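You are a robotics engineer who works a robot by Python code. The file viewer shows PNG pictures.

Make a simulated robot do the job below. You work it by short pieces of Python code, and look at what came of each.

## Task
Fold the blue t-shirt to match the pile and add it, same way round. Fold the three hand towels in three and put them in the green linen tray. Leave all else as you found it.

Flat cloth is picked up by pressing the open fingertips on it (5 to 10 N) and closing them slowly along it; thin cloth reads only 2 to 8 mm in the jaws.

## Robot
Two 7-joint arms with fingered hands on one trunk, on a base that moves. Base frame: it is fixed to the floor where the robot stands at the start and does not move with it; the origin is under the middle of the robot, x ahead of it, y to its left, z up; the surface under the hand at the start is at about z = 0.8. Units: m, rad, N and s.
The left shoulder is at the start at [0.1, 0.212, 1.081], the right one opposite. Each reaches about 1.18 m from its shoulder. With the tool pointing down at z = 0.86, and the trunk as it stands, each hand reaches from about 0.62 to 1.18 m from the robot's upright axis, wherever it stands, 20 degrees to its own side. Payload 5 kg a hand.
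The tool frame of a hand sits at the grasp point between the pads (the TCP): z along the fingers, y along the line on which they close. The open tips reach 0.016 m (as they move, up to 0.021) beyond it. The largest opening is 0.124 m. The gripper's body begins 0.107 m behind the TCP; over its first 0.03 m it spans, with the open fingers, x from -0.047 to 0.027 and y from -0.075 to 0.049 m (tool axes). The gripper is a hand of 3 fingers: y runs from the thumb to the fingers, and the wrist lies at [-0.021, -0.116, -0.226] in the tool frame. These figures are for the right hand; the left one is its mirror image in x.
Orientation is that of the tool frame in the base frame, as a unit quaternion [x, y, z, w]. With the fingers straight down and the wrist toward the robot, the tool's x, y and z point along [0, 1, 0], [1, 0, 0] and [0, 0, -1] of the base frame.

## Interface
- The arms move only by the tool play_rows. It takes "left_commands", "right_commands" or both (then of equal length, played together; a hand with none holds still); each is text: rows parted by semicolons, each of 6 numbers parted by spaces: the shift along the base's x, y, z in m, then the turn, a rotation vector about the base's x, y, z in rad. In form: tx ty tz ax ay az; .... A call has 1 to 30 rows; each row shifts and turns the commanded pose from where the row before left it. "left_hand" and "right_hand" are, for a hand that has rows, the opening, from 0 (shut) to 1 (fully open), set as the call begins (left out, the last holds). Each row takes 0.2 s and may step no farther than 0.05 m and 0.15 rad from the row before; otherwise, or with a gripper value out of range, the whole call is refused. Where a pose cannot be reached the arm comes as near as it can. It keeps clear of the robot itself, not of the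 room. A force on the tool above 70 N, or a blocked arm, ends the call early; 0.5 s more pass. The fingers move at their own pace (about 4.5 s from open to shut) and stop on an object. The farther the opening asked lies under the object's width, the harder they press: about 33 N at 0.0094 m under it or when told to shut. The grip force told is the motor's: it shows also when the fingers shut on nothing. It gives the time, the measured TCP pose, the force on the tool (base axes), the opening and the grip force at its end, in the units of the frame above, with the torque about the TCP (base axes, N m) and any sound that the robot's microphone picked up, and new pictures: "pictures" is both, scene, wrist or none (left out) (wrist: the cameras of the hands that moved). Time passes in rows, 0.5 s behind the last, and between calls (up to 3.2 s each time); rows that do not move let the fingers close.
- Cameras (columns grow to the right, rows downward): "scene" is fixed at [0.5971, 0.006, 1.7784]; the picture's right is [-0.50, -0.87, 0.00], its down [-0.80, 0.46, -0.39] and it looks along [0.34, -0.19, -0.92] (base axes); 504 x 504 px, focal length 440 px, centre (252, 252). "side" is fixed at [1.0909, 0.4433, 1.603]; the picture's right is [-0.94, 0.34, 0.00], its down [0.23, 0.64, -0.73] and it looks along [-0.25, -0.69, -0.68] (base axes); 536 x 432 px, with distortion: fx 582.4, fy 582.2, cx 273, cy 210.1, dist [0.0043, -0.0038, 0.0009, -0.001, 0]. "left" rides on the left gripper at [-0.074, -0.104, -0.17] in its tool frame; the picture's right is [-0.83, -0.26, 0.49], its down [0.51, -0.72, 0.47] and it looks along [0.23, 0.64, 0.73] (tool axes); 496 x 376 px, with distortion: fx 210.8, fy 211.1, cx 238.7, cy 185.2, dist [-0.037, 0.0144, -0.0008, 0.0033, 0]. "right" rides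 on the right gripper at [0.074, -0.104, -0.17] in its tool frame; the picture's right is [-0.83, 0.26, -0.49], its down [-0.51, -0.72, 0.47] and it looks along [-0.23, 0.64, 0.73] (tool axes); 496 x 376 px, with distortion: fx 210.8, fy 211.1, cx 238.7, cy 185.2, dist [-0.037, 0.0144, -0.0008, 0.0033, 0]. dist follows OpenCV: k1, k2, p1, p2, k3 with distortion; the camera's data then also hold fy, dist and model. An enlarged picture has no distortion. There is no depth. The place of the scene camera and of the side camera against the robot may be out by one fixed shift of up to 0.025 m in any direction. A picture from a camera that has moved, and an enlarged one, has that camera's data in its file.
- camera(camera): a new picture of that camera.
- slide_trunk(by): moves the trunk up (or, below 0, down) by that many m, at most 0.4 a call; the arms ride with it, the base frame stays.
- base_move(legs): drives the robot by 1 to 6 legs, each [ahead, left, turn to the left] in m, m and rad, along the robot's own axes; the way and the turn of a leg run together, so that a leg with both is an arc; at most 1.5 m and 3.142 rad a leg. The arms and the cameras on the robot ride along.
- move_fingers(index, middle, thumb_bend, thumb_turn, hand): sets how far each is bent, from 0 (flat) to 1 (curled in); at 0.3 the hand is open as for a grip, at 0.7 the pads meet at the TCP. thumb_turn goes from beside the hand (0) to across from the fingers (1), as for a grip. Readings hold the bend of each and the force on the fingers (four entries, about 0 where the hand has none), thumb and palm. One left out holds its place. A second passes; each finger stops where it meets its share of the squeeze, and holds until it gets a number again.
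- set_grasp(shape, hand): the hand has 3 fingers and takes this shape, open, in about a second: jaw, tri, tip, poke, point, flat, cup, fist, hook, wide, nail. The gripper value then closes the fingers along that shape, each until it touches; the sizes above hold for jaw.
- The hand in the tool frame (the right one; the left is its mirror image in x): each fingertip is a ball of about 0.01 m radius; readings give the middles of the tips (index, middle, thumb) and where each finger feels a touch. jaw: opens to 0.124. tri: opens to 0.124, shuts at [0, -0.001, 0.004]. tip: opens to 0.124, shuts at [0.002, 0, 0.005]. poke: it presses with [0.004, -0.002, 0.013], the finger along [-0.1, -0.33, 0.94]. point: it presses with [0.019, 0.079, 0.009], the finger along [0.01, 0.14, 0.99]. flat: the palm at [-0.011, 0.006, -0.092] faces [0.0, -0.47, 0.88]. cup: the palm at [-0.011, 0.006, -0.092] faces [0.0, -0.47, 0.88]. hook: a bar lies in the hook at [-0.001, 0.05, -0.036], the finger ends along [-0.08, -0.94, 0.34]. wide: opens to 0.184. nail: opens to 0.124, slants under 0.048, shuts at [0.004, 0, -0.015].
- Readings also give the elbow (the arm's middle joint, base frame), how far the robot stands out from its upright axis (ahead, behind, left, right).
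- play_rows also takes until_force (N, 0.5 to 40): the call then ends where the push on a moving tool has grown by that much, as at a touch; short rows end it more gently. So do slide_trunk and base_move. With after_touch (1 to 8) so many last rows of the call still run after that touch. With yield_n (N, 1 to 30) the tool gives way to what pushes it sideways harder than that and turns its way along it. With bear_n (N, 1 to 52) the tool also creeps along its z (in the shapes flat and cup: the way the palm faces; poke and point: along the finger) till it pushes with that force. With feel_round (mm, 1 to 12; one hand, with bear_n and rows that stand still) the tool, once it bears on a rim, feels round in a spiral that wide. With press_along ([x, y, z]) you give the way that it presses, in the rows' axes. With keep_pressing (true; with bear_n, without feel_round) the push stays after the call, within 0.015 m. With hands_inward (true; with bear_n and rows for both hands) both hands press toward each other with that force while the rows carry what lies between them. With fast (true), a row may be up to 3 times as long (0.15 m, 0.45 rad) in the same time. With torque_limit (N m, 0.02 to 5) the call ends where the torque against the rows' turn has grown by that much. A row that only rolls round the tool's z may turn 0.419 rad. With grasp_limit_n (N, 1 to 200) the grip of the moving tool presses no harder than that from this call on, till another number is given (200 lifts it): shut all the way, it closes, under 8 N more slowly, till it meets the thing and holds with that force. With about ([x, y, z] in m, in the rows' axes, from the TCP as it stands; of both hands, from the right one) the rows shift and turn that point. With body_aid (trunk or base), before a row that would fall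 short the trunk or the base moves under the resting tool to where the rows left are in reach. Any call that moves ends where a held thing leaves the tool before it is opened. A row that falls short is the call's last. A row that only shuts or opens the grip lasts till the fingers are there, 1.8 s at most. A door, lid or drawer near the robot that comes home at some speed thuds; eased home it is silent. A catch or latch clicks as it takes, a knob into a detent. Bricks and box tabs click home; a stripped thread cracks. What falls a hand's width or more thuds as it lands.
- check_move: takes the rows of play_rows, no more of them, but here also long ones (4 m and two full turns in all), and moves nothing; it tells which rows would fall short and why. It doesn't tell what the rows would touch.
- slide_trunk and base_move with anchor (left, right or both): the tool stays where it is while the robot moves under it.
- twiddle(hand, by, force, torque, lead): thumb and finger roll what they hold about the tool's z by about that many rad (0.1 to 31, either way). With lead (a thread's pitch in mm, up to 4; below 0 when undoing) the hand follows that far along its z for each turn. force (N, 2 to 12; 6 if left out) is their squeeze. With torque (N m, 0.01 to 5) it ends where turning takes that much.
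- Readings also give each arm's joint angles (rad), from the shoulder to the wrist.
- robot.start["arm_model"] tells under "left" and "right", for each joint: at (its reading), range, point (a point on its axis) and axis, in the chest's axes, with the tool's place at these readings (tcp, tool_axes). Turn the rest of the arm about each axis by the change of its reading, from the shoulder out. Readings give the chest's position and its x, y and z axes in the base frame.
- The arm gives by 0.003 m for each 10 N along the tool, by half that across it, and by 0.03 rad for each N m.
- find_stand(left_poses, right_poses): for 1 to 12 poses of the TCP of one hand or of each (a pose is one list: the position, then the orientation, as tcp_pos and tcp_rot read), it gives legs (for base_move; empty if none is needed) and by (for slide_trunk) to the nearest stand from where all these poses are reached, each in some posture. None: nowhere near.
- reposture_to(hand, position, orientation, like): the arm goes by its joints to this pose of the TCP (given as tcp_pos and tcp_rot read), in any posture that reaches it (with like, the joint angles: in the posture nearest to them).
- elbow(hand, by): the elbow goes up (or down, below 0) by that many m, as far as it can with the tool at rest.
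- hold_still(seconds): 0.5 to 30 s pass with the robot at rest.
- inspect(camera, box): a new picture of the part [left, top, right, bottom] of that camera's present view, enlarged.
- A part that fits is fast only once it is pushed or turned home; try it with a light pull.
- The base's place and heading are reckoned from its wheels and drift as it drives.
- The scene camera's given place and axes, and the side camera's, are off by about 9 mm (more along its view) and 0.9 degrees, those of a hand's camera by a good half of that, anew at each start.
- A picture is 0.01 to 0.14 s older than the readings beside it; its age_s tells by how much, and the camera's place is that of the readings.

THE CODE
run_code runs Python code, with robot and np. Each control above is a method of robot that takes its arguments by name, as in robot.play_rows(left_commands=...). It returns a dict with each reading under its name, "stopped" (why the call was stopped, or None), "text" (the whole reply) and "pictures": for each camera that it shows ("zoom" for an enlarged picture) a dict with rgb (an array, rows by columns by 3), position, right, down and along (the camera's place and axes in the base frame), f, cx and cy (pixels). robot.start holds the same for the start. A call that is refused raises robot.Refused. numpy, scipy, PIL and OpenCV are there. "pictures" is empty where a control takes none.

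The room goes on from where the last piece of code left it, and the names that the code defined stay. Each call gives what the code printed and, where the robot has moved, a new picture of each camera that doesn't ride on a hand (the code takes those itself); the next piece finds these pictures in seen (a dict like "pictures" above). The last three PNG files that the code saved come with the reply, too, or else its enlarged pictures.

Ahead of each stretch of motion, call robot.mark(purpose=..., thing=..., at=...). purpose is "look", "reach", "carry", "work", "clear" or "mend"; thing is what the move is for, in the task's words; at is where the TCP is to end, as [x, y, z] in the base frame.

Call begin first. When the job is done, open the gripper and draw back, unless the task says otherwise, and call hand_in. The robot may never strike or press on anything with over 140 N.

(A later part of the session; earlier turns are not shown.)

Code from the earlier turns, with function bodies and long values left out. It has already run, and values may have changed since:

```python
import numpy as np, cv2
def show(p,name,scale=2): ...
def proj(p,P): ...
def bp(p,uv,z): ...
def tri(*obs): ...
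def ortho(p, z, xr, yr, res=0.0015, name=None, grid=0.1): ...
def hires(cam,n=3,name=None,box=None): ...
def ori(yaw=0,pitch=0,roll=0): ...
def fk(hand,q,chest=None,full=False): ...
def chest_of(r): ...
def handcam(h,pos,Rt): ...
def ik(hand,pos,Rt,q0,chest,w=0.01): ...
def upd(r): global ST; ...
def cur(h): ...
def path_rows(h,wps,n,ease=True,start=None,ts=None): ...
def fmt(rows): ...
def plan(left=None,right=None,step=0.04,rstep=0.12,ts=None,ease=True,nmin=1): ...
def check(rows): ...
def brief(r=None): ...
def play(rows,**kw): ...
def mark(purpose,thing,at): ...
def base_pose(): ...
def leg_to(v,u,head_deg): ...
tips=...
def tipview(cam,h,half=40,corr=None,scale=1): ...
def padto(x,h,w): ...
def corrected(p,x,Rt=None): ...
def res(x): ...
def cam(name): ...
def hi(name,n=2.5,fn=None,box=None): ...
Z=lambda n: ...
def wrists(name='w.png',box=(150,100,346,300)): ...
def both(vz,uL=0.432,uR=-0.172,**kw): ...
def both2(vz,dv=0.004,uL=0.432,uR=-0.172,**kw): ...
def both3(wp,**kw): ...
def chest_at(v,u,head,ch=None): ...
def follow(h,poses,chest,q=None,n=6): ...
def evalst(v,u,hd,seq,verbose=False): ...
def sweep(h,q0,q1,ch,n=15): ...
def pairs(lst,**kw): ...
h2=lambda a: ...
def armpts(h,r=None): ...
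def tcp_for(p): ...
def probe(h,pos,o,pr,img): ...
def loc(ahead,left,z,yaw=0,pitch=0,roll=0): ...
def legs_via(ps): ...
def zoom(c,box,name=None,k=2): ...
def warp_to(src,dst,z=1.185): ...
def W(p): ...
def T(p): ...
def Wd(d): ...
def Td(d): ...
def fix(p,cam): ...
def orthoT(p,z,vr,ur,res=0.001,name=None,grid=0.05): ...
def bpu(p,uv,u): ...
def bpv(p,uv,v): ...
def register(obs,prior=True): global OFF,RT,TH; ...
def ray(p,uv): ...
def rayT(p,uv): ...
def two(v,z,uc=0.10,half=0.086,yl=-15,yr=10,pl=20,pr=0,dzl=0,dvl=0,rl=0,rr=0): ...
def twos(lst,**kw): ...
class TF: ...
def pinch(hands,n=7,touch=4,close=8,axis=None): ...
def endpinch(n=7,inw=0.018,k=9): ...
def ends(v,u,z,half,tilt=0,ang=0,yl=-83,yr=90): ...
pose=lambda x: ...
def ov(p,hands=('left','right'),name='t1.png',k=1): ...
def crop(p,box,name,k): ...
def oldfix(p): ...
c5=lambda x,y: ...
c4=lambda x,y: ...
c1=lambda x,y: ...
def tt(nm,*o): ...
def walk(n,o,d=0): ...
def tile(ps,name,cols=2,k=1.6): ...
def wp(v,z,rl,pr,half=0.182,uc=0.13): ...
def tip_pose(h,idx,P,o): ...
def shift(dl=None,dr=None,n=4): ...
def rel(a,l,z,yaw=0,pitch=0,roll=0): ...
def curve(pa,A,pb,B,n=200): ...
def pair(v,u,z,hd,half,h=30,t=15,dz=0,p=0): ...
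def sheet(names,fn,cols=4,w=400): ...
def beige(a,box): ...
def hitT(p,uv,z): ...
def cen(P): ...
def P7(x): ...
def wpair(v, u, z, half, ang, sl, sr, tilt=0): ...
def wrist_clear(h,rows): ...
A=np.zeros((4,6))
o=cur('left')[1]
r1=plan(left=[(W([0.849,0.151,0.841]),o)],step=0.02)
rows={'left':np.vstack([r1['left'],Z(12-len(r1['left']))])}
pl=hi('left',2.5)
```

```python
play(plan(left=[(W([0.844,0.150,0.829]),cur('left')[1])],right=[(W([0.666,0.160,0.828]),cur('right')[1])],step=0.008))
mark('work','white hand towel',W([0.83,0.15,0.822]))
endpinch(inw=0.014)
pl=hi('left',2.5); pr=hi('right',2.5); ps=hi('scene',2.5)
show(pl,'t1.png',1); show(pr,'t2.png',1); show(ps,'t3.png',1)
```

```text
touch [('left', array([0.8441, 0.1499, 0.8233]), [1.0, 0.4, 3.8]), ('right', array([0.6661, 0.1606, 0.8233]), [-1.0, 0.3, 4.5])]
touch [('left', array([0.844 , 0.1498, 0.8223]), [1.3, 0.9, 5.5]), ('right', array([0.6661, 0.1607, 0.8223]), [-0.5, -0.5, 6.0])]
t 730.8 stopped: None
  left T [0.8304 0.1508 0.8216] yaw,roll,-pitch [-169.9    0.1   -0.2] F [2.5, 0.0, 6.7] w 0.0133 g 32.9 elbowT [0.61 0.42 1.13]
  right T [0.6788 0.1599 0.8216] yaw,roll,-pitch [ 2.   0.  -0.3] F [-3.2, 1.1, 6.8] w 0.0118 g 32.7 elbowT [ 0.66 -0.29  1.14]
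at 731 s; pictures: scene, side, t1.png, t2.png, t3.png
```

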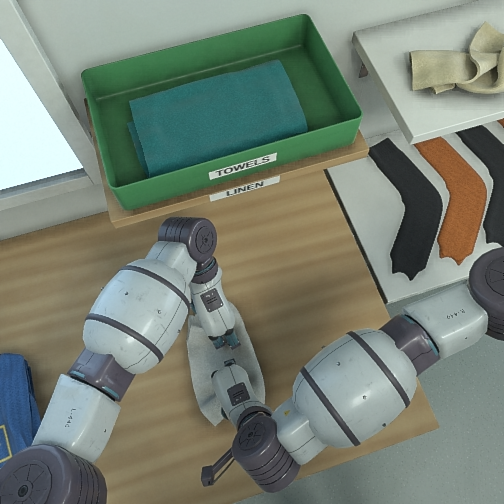

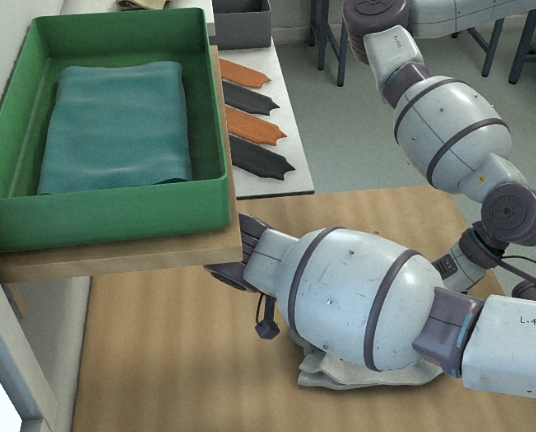

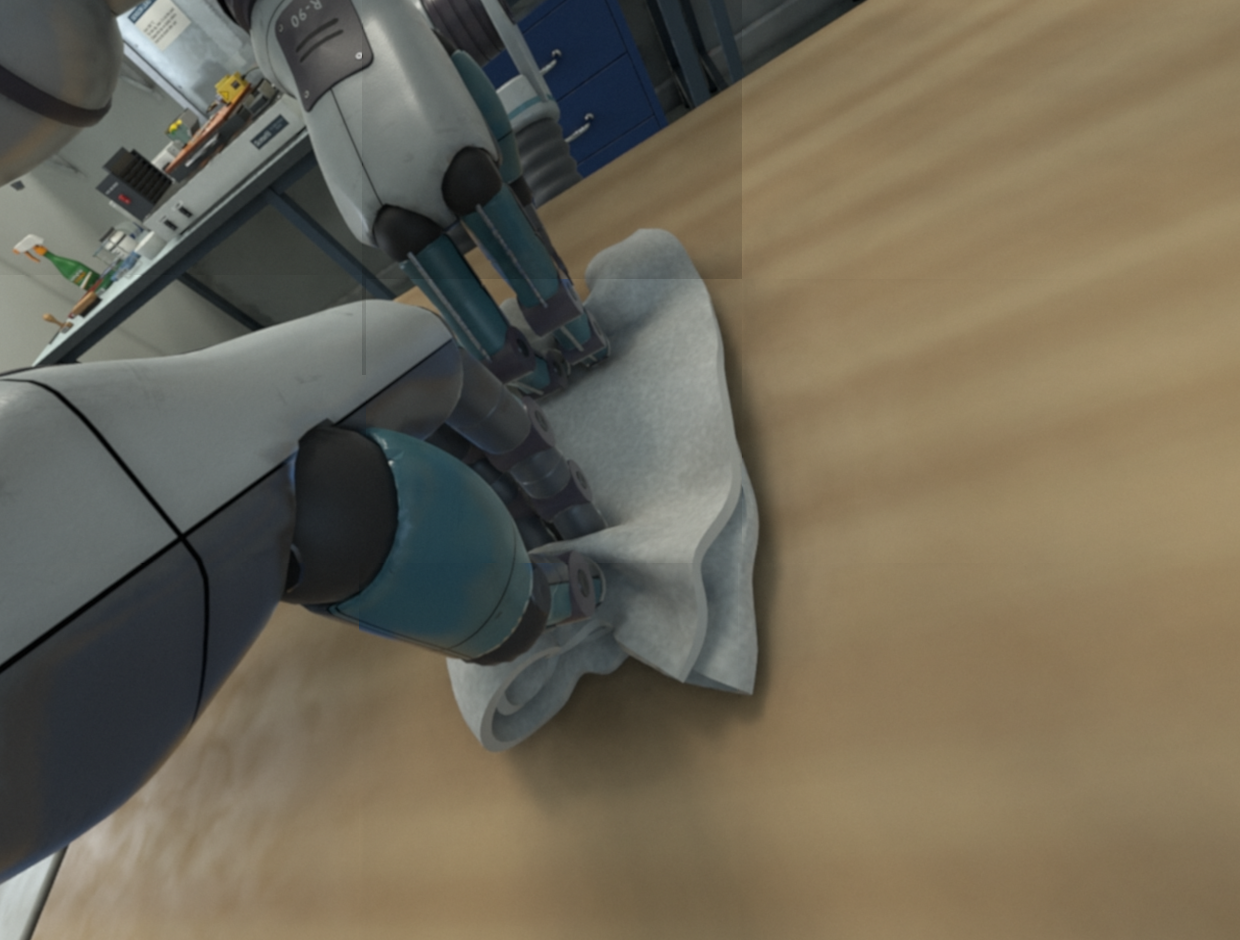

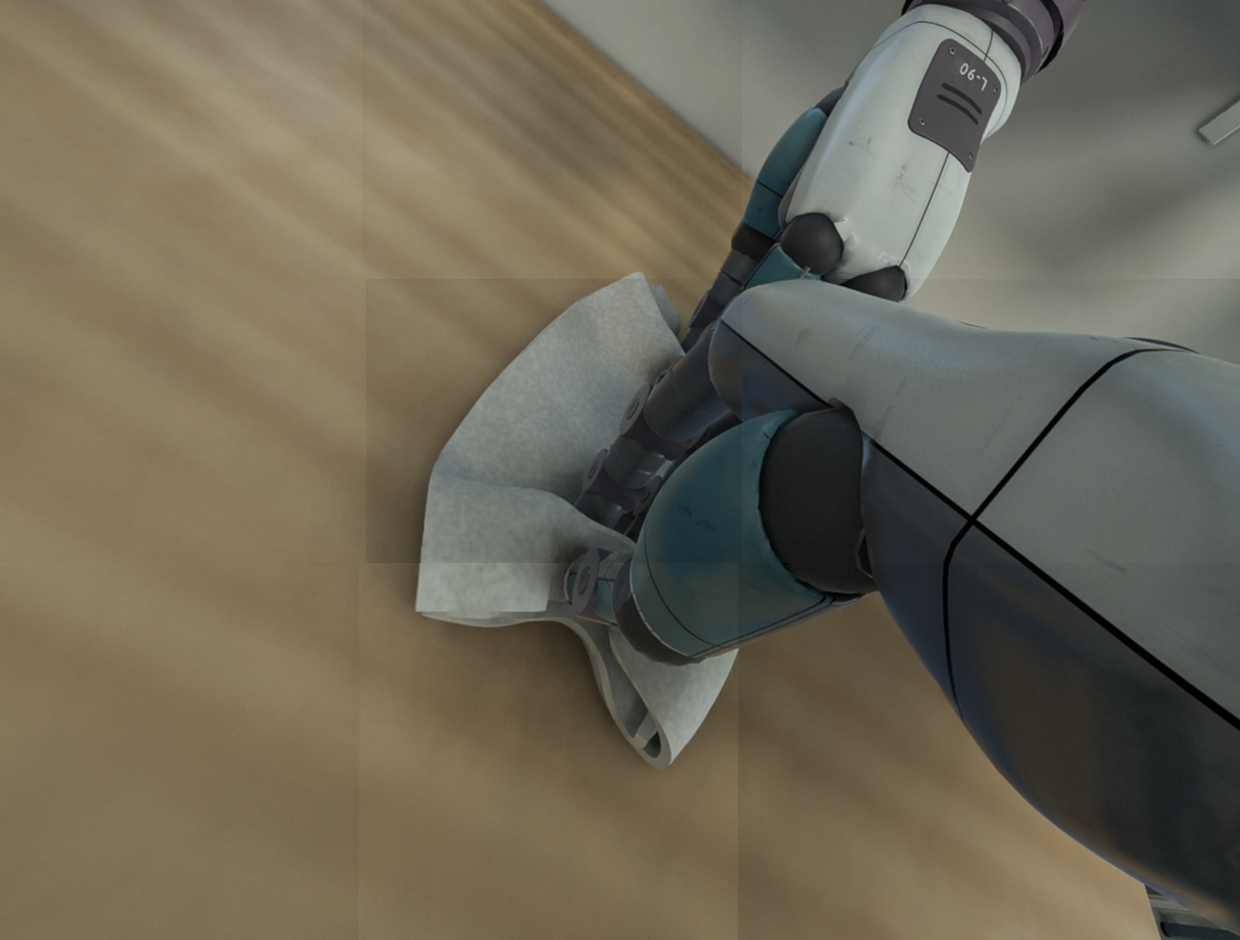

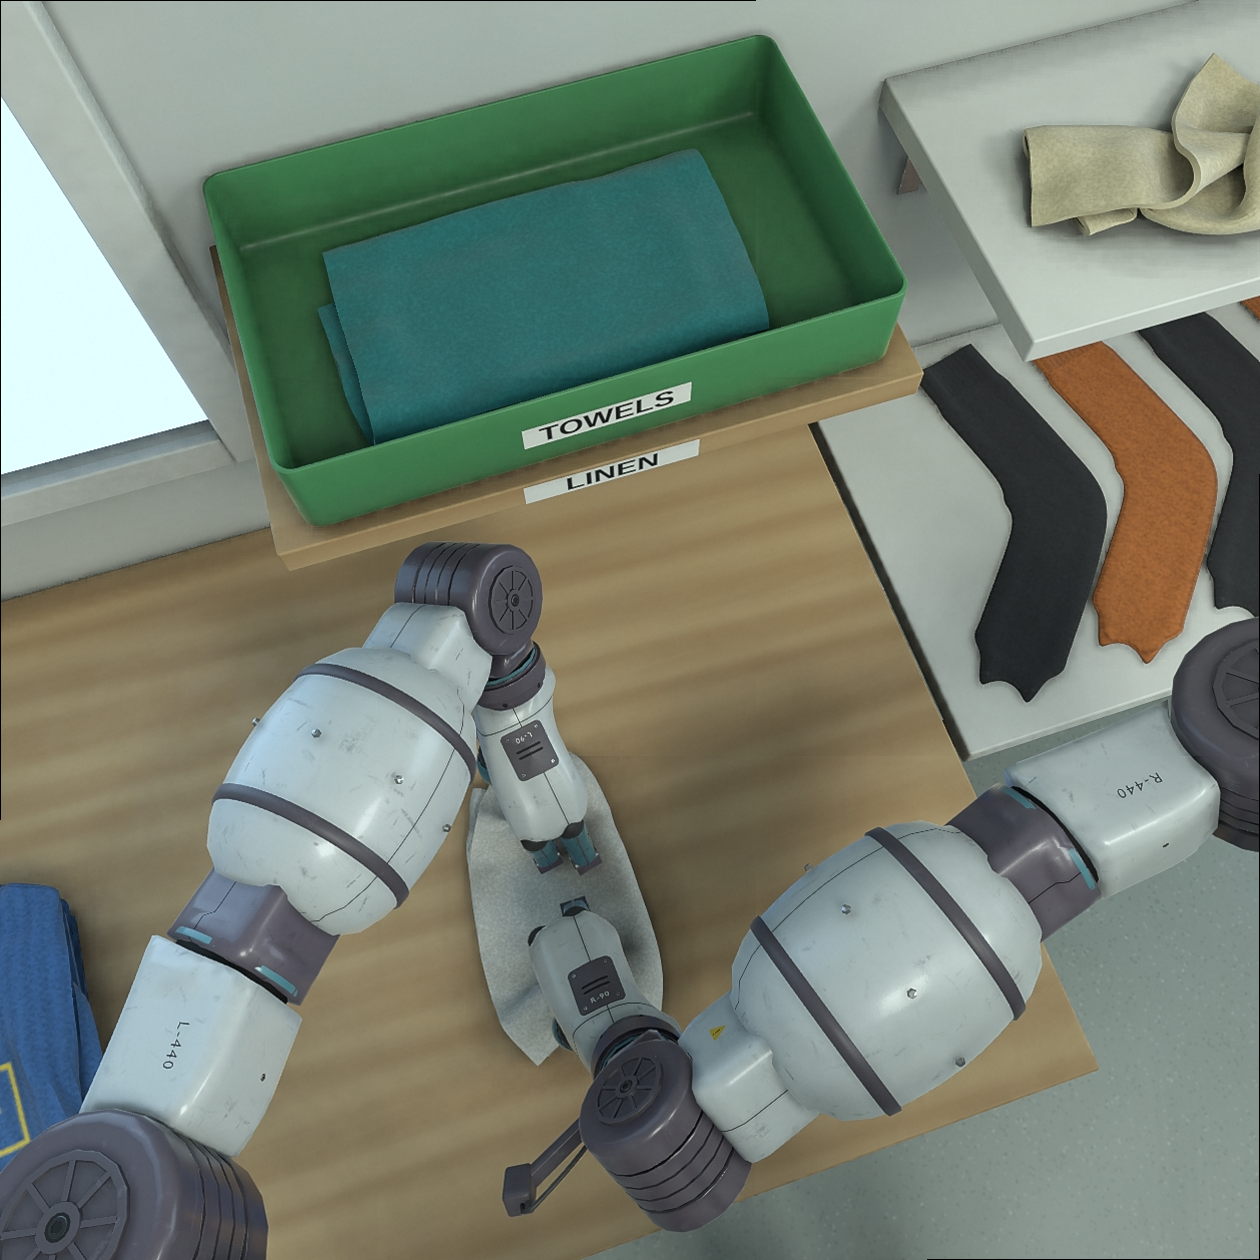

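```python
sl,sr=13.5,5.4
seq=[wpair(0.748,0.154,0.834,0.076,-92,sl,sr),wpair(0.715,0.14,0.855,0.076,-78,sl,sr),wpair(0.69,0.10,0.93,0.077,-50,sl,sr),wpair(0.70,0.06,1.05,0.078,-25,sl,sr,0)]
rows=twos(seq,step=0.028,rstep=0.09)
print(wrist_clear('left',rows),check(rows))
mark('carry','white hand towel',wpair(1.08,0.035,1.21,0.08,0,sl,sr,6)[1][0])
play(rows); brief()
pl=hi('left',2.5); pr=hi('right',2.5); pd=hi('side',2.5)
show(pl,'t1.png',1); show(pr,'t2.png',1); show(pd,'t3.png',1)
```

```text
[0.087 0.078 0.073 0.073 0.074 0.074 0.077 0.082 0.089 0.098 0.109 0.12  0.13  0.141 0.151 0.163 0.171 0.175] every row is in reach
left fingertips at the last pose, as now bent (base frame): [[0.784, -0.092, 1.042], [0.804, -0.103, 1.043], [0.801, -0.075, 1.046]]
right fingertips at the last pose, as now bent (base frame): [[0.708, -0.172, 1.042], [0.729, -0.186, 1.043], [0.7, -0.197, 1.045]]
t 734.9 stopped: None
  left T [0.7324 0.1308 1.0471] yaw,roll,-pitch [-101.8    0.     0. ] F [-0.2, 0.4, 0.6] w 0.0125 g 32.7 elbowT [0.5  0.58 1.21]
  right T [ 0.6689 -0.011   1.047 ] yaw,roll,-pitch [70.5 -0.2 -0.1] F [-0.4, 0.4, -0.1] w 0.011 g 32.5 elbowT [ 0.55 -0.54  1.41]
at 735 s; pictures: scene, side, t1.png, t2.png, t3.png
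```

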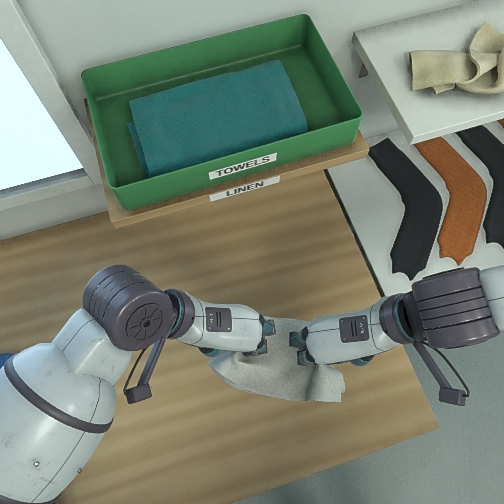

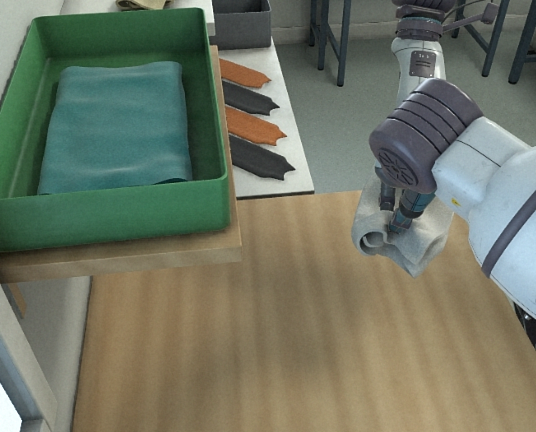

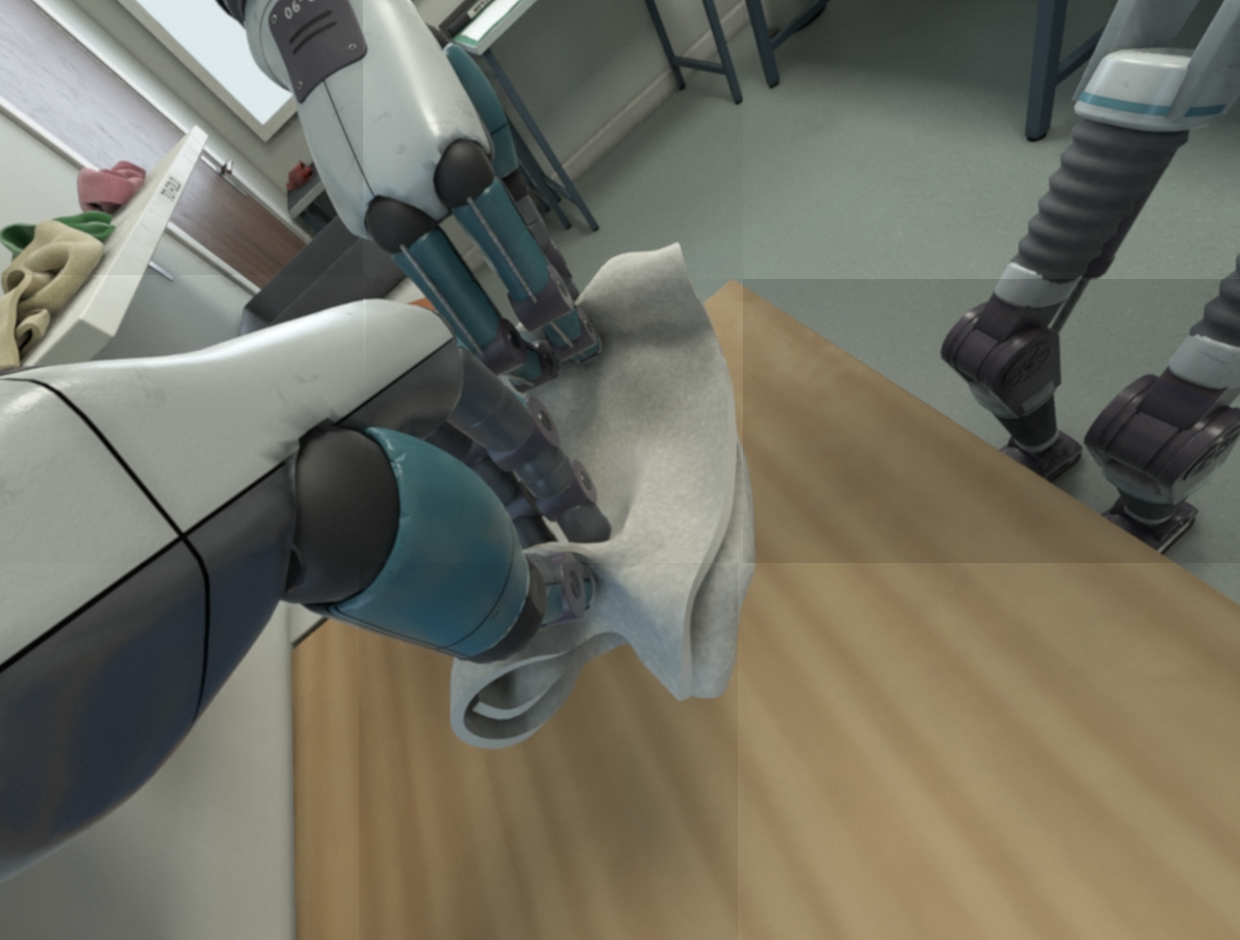

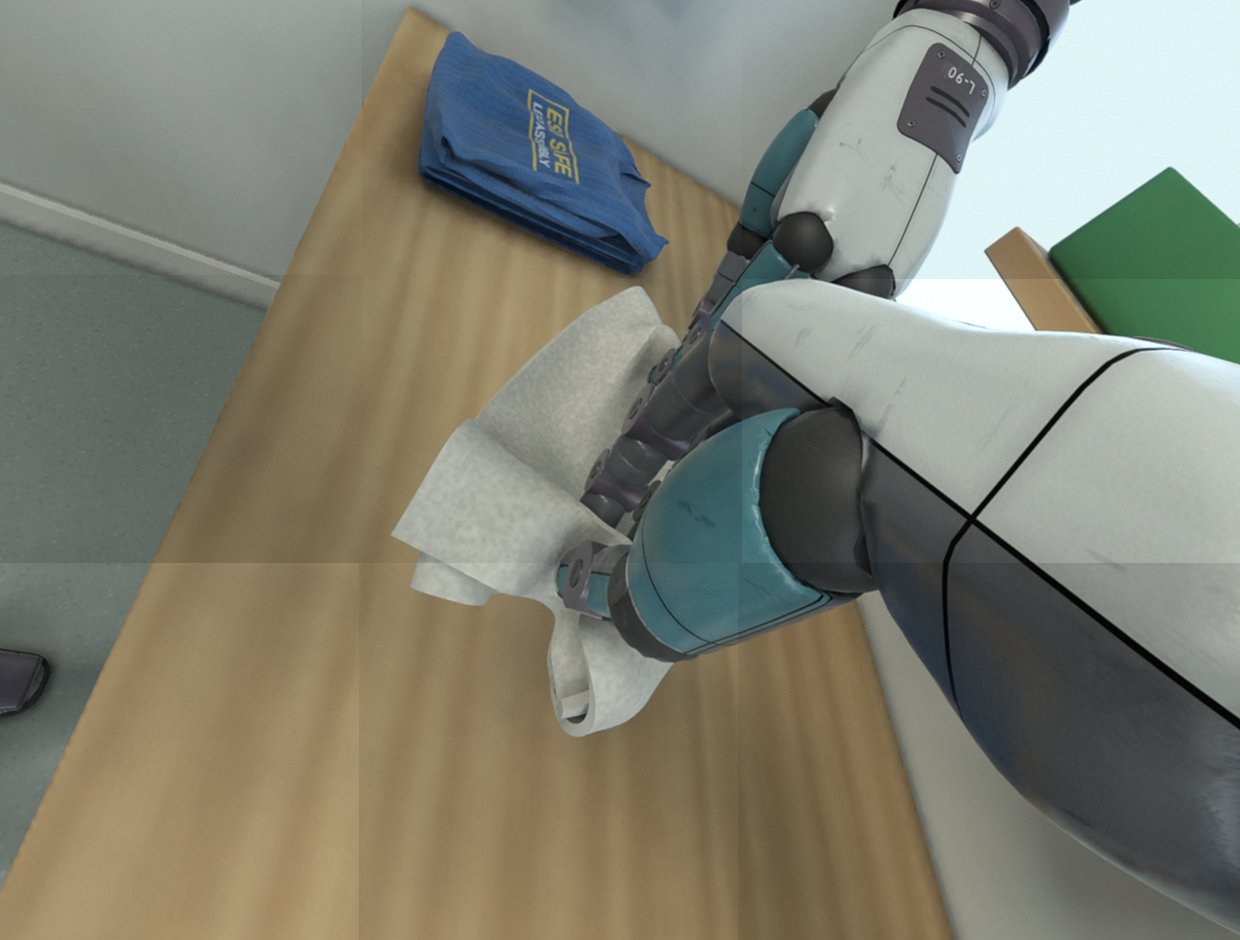

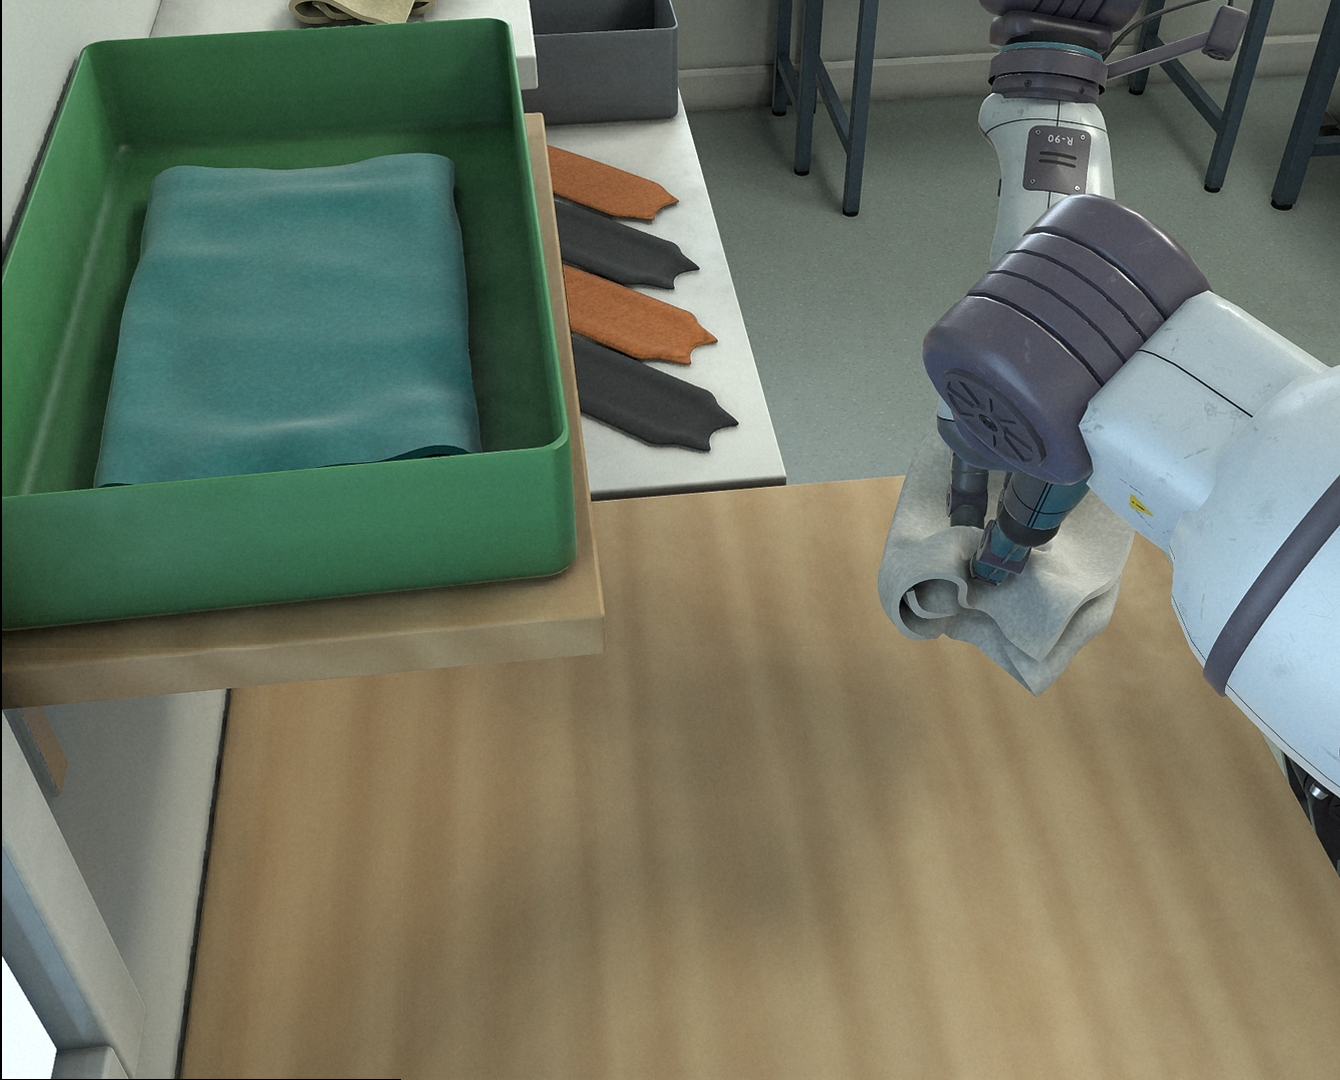

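```python
seq=[wpair(0.73,0.045,1.19,0.078,-10,sl,sr,3),wpair(0.80,0.035,1.315,0.078,-3,sl,sr,6),wpair(0.93,0.035,1.35,0.078,-2,sl,sr,8),wpair(1.05,0.035,1.325,0.078,-2,sl,sr,8),wpair(1.075,0.035,1.275,0.078,-2,sl,sr,6)]
fin=[wpair(1.078,0.035,1.21,0.078,-2,sl,sr,6)]
print(check(twos(seq+fin,step=0.04)))
rows=twos(seq,step=0.033)
play(rows); brief(); print(armpts('left'))
pl=hi('left',2.5); pr=hi('right',2.5); pd=hi('side',2.5); ps=hi('scene',2.5)
show(ps,'t1.png',1); show(pr,'t2.png',1); show(pd,'t3.png',1)
```

```text
every row is in reach
left fingertips at the last pose, as now bent (base frame): [[1.123, -0.203, 1.205], [1.147, -0.208, 1.208], [1.138, -0.184, 1.209]]
right fingertips at the last pose, as now bent (base frame): [[1.085, -0.307, 1.204], [1.107, -0.316, 1.207], [1.082, -0.333, 1.207]]
t 740.6 stopped: None
  left T [1.0776 0.1128 1.2749] yaw,roll,-pitch [-78.1   6.   -1.6] F [-0.1, -0.3, 0.4] w 0.0122 g 33.3 elbowT [0.66 0.36 1.34]
  right T [ 1.072  -0.0427  1.2742] yaw,roll,-pitch [93.3 -6.1  1.1] F [-0.7, 0.4, 0.2] w 0.011 g 33.6 elbowT [ 0.67 -0.29  1.4 ]
{'elbow': array([0.66 , 0.365, 1.338]), 'bulge': array([0.902, 0.282, 1.438]), 'wrist': array([1.05 , 0.232, 1.499])}
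at 741 s; pictures: scene, side, t1.png, t2.png, t3.png
```

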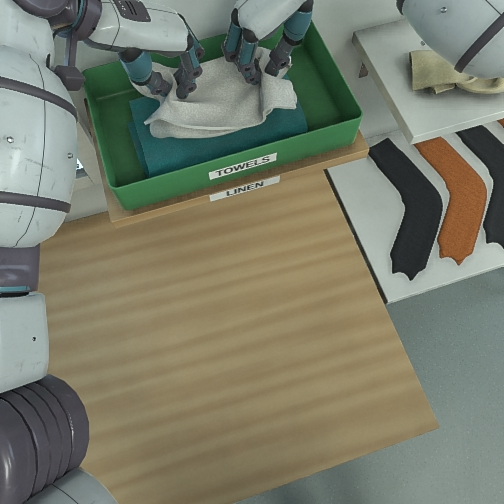

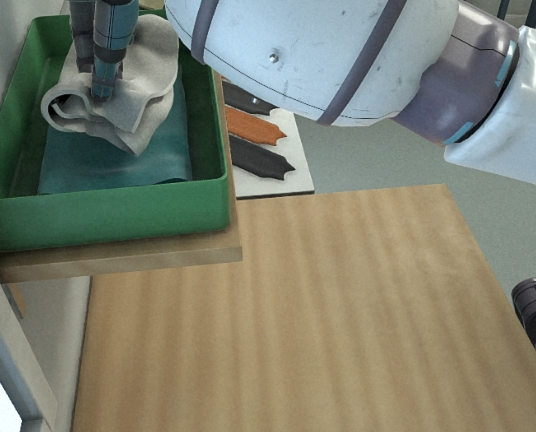

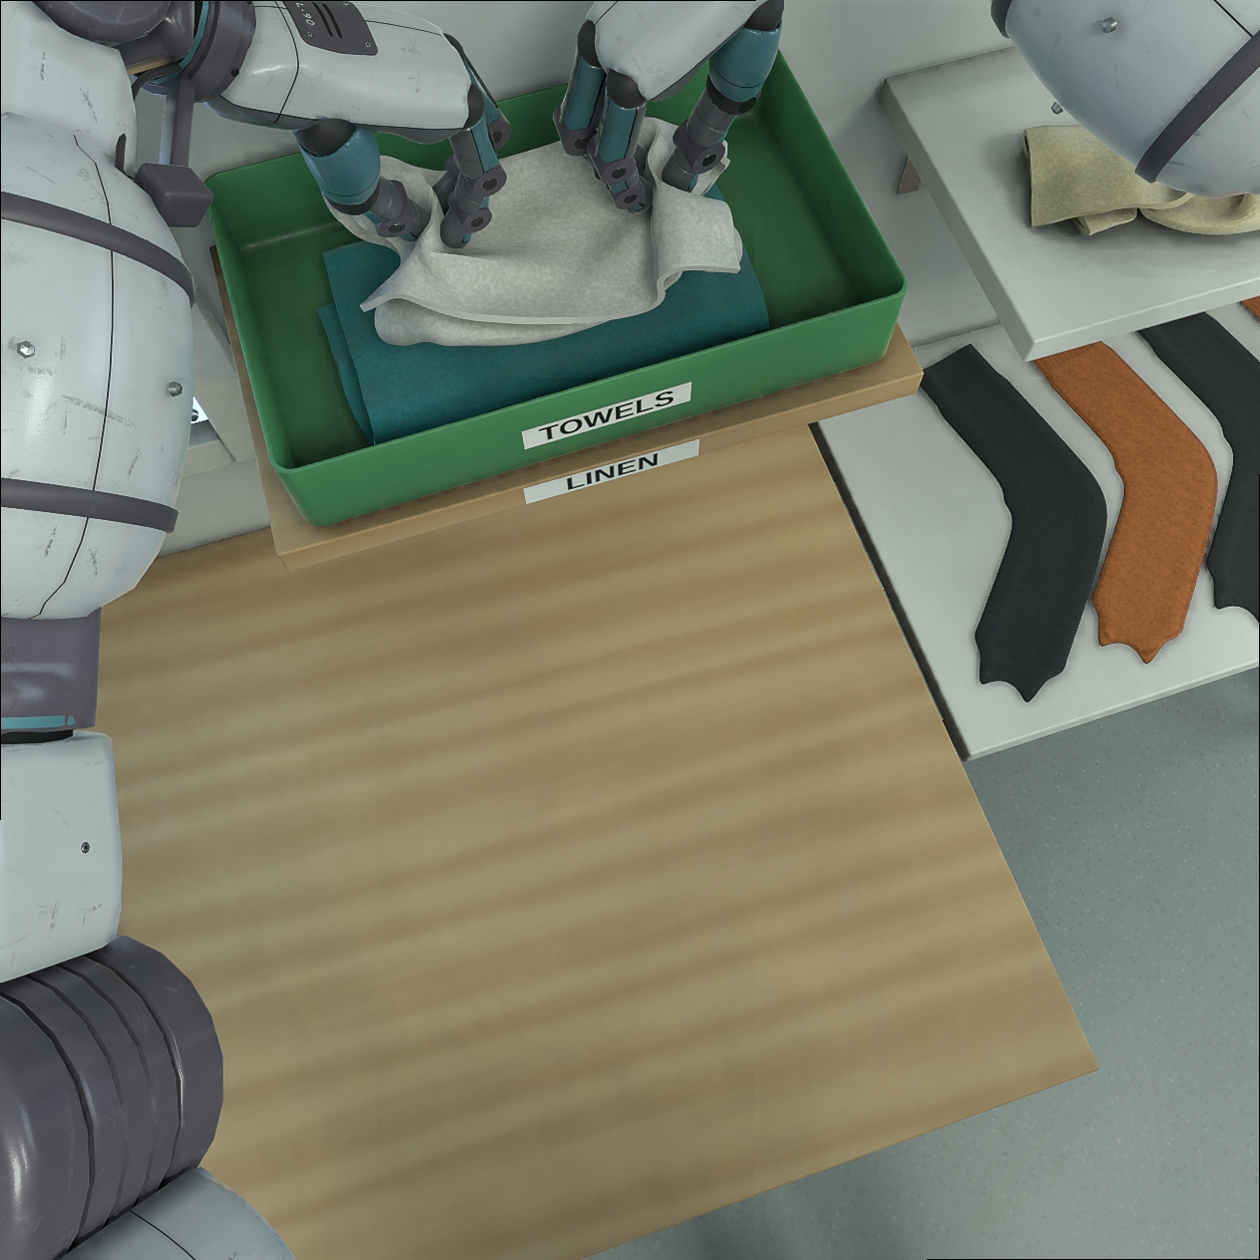

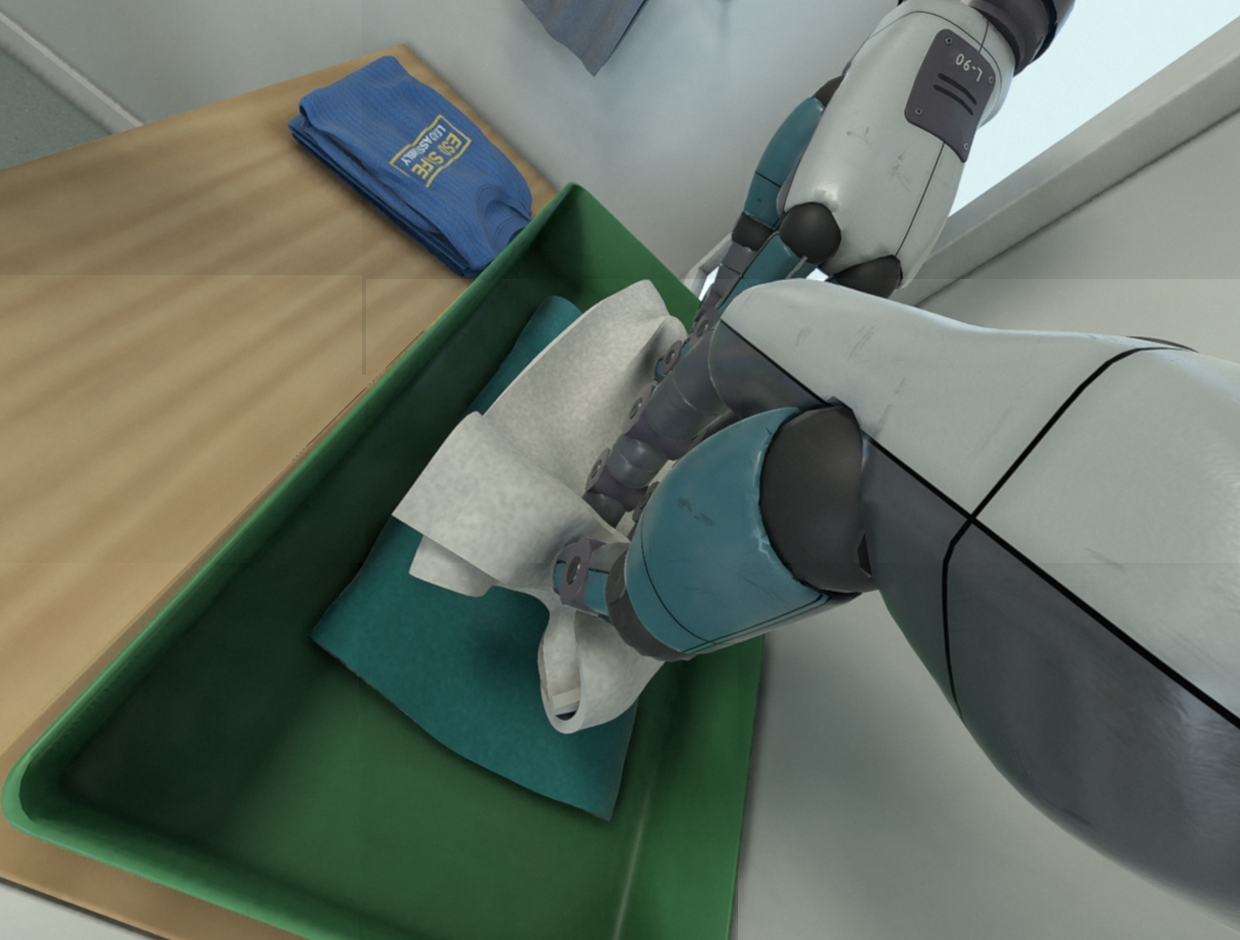

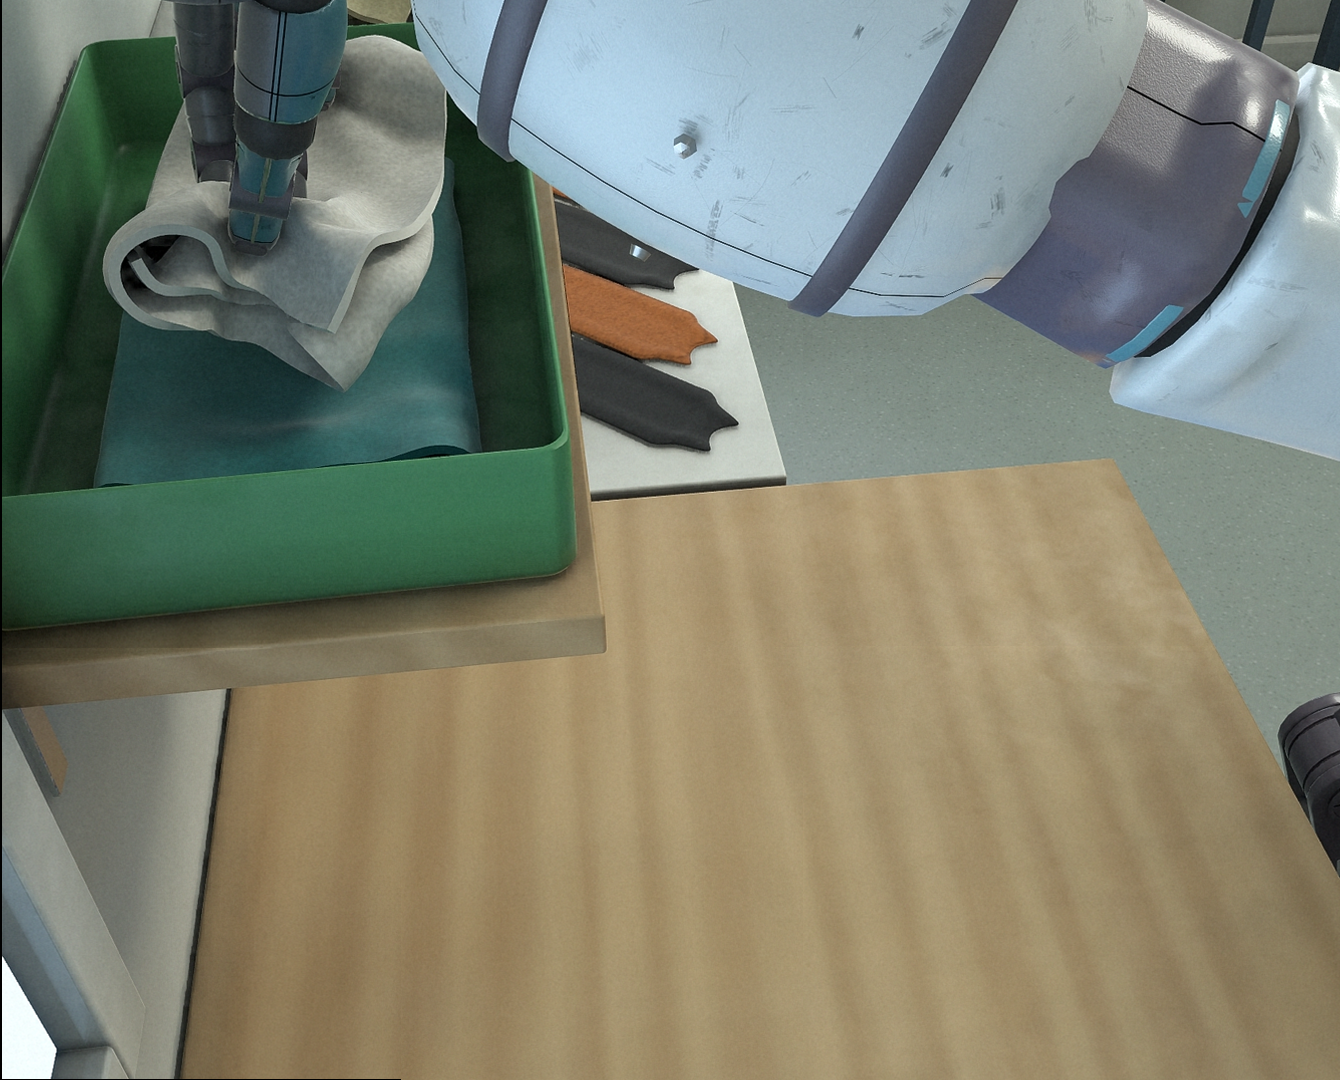

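```python
fin=[wpair(1.064,0.035,1.25,0.078,-1,sl,sr,4),wpair(1.071,0.035,1.226,0.078,-1,sl,sr,3),wpair(1.082,0.035,1.2075,0.078,-1,sl,sr,3)]
print(check(twos(fin,step=0.04)))
play(twos(fin,step=0.014)); brief(); print(armpts('left'))
pl=hi('left',2.5); pr=hi('right',2.5); pd=hi('side',2.5)
show(pl,'t1.png',1); show(pr,'t2.png',1); show(pd,'t3.png',1)
```

```text
every row is in reach
left fingertips at the last pose, as now bent (base frame): [[1.127, -0.203, 1.203], [1.15, -0.21, 1.204], [1.143, -0.185, 1.207]]
right fingertips at the last pose, as now bent (base frame): [[1.089, -0.309, 1.202], [1.112, -0.318, 1.205], [1.085, -0.333, 1.205]]
t 742.9 stopped: None
  left T [1.0818 0.1122 1.2095] yaw,roll,-pitch [-77.7   2.5  -0.9] F [-1.7, 0.9, 5.4] w 0.0122 g 33.1 elbowT [0.66 0.36 1.31]
  right T [ 1.0784 -0.0433  1.2103] yaw,roll,-pitch [94.5 -2.8 -0. ] F [-2.2, 0.6, 4.7] w 0.011 g 33.4 elbowT [ 0.68 -0.27  1.37]
{'elbow': array([0.662, 0.36 , 1.31 ]), 'bulge': array([0.913, 0.279, 1.387]), 'wrist': array([1.067, 0.23 , 1.434])}
at 743 s; pictures: scene, side, t1.png, t2.png, t3.png
```

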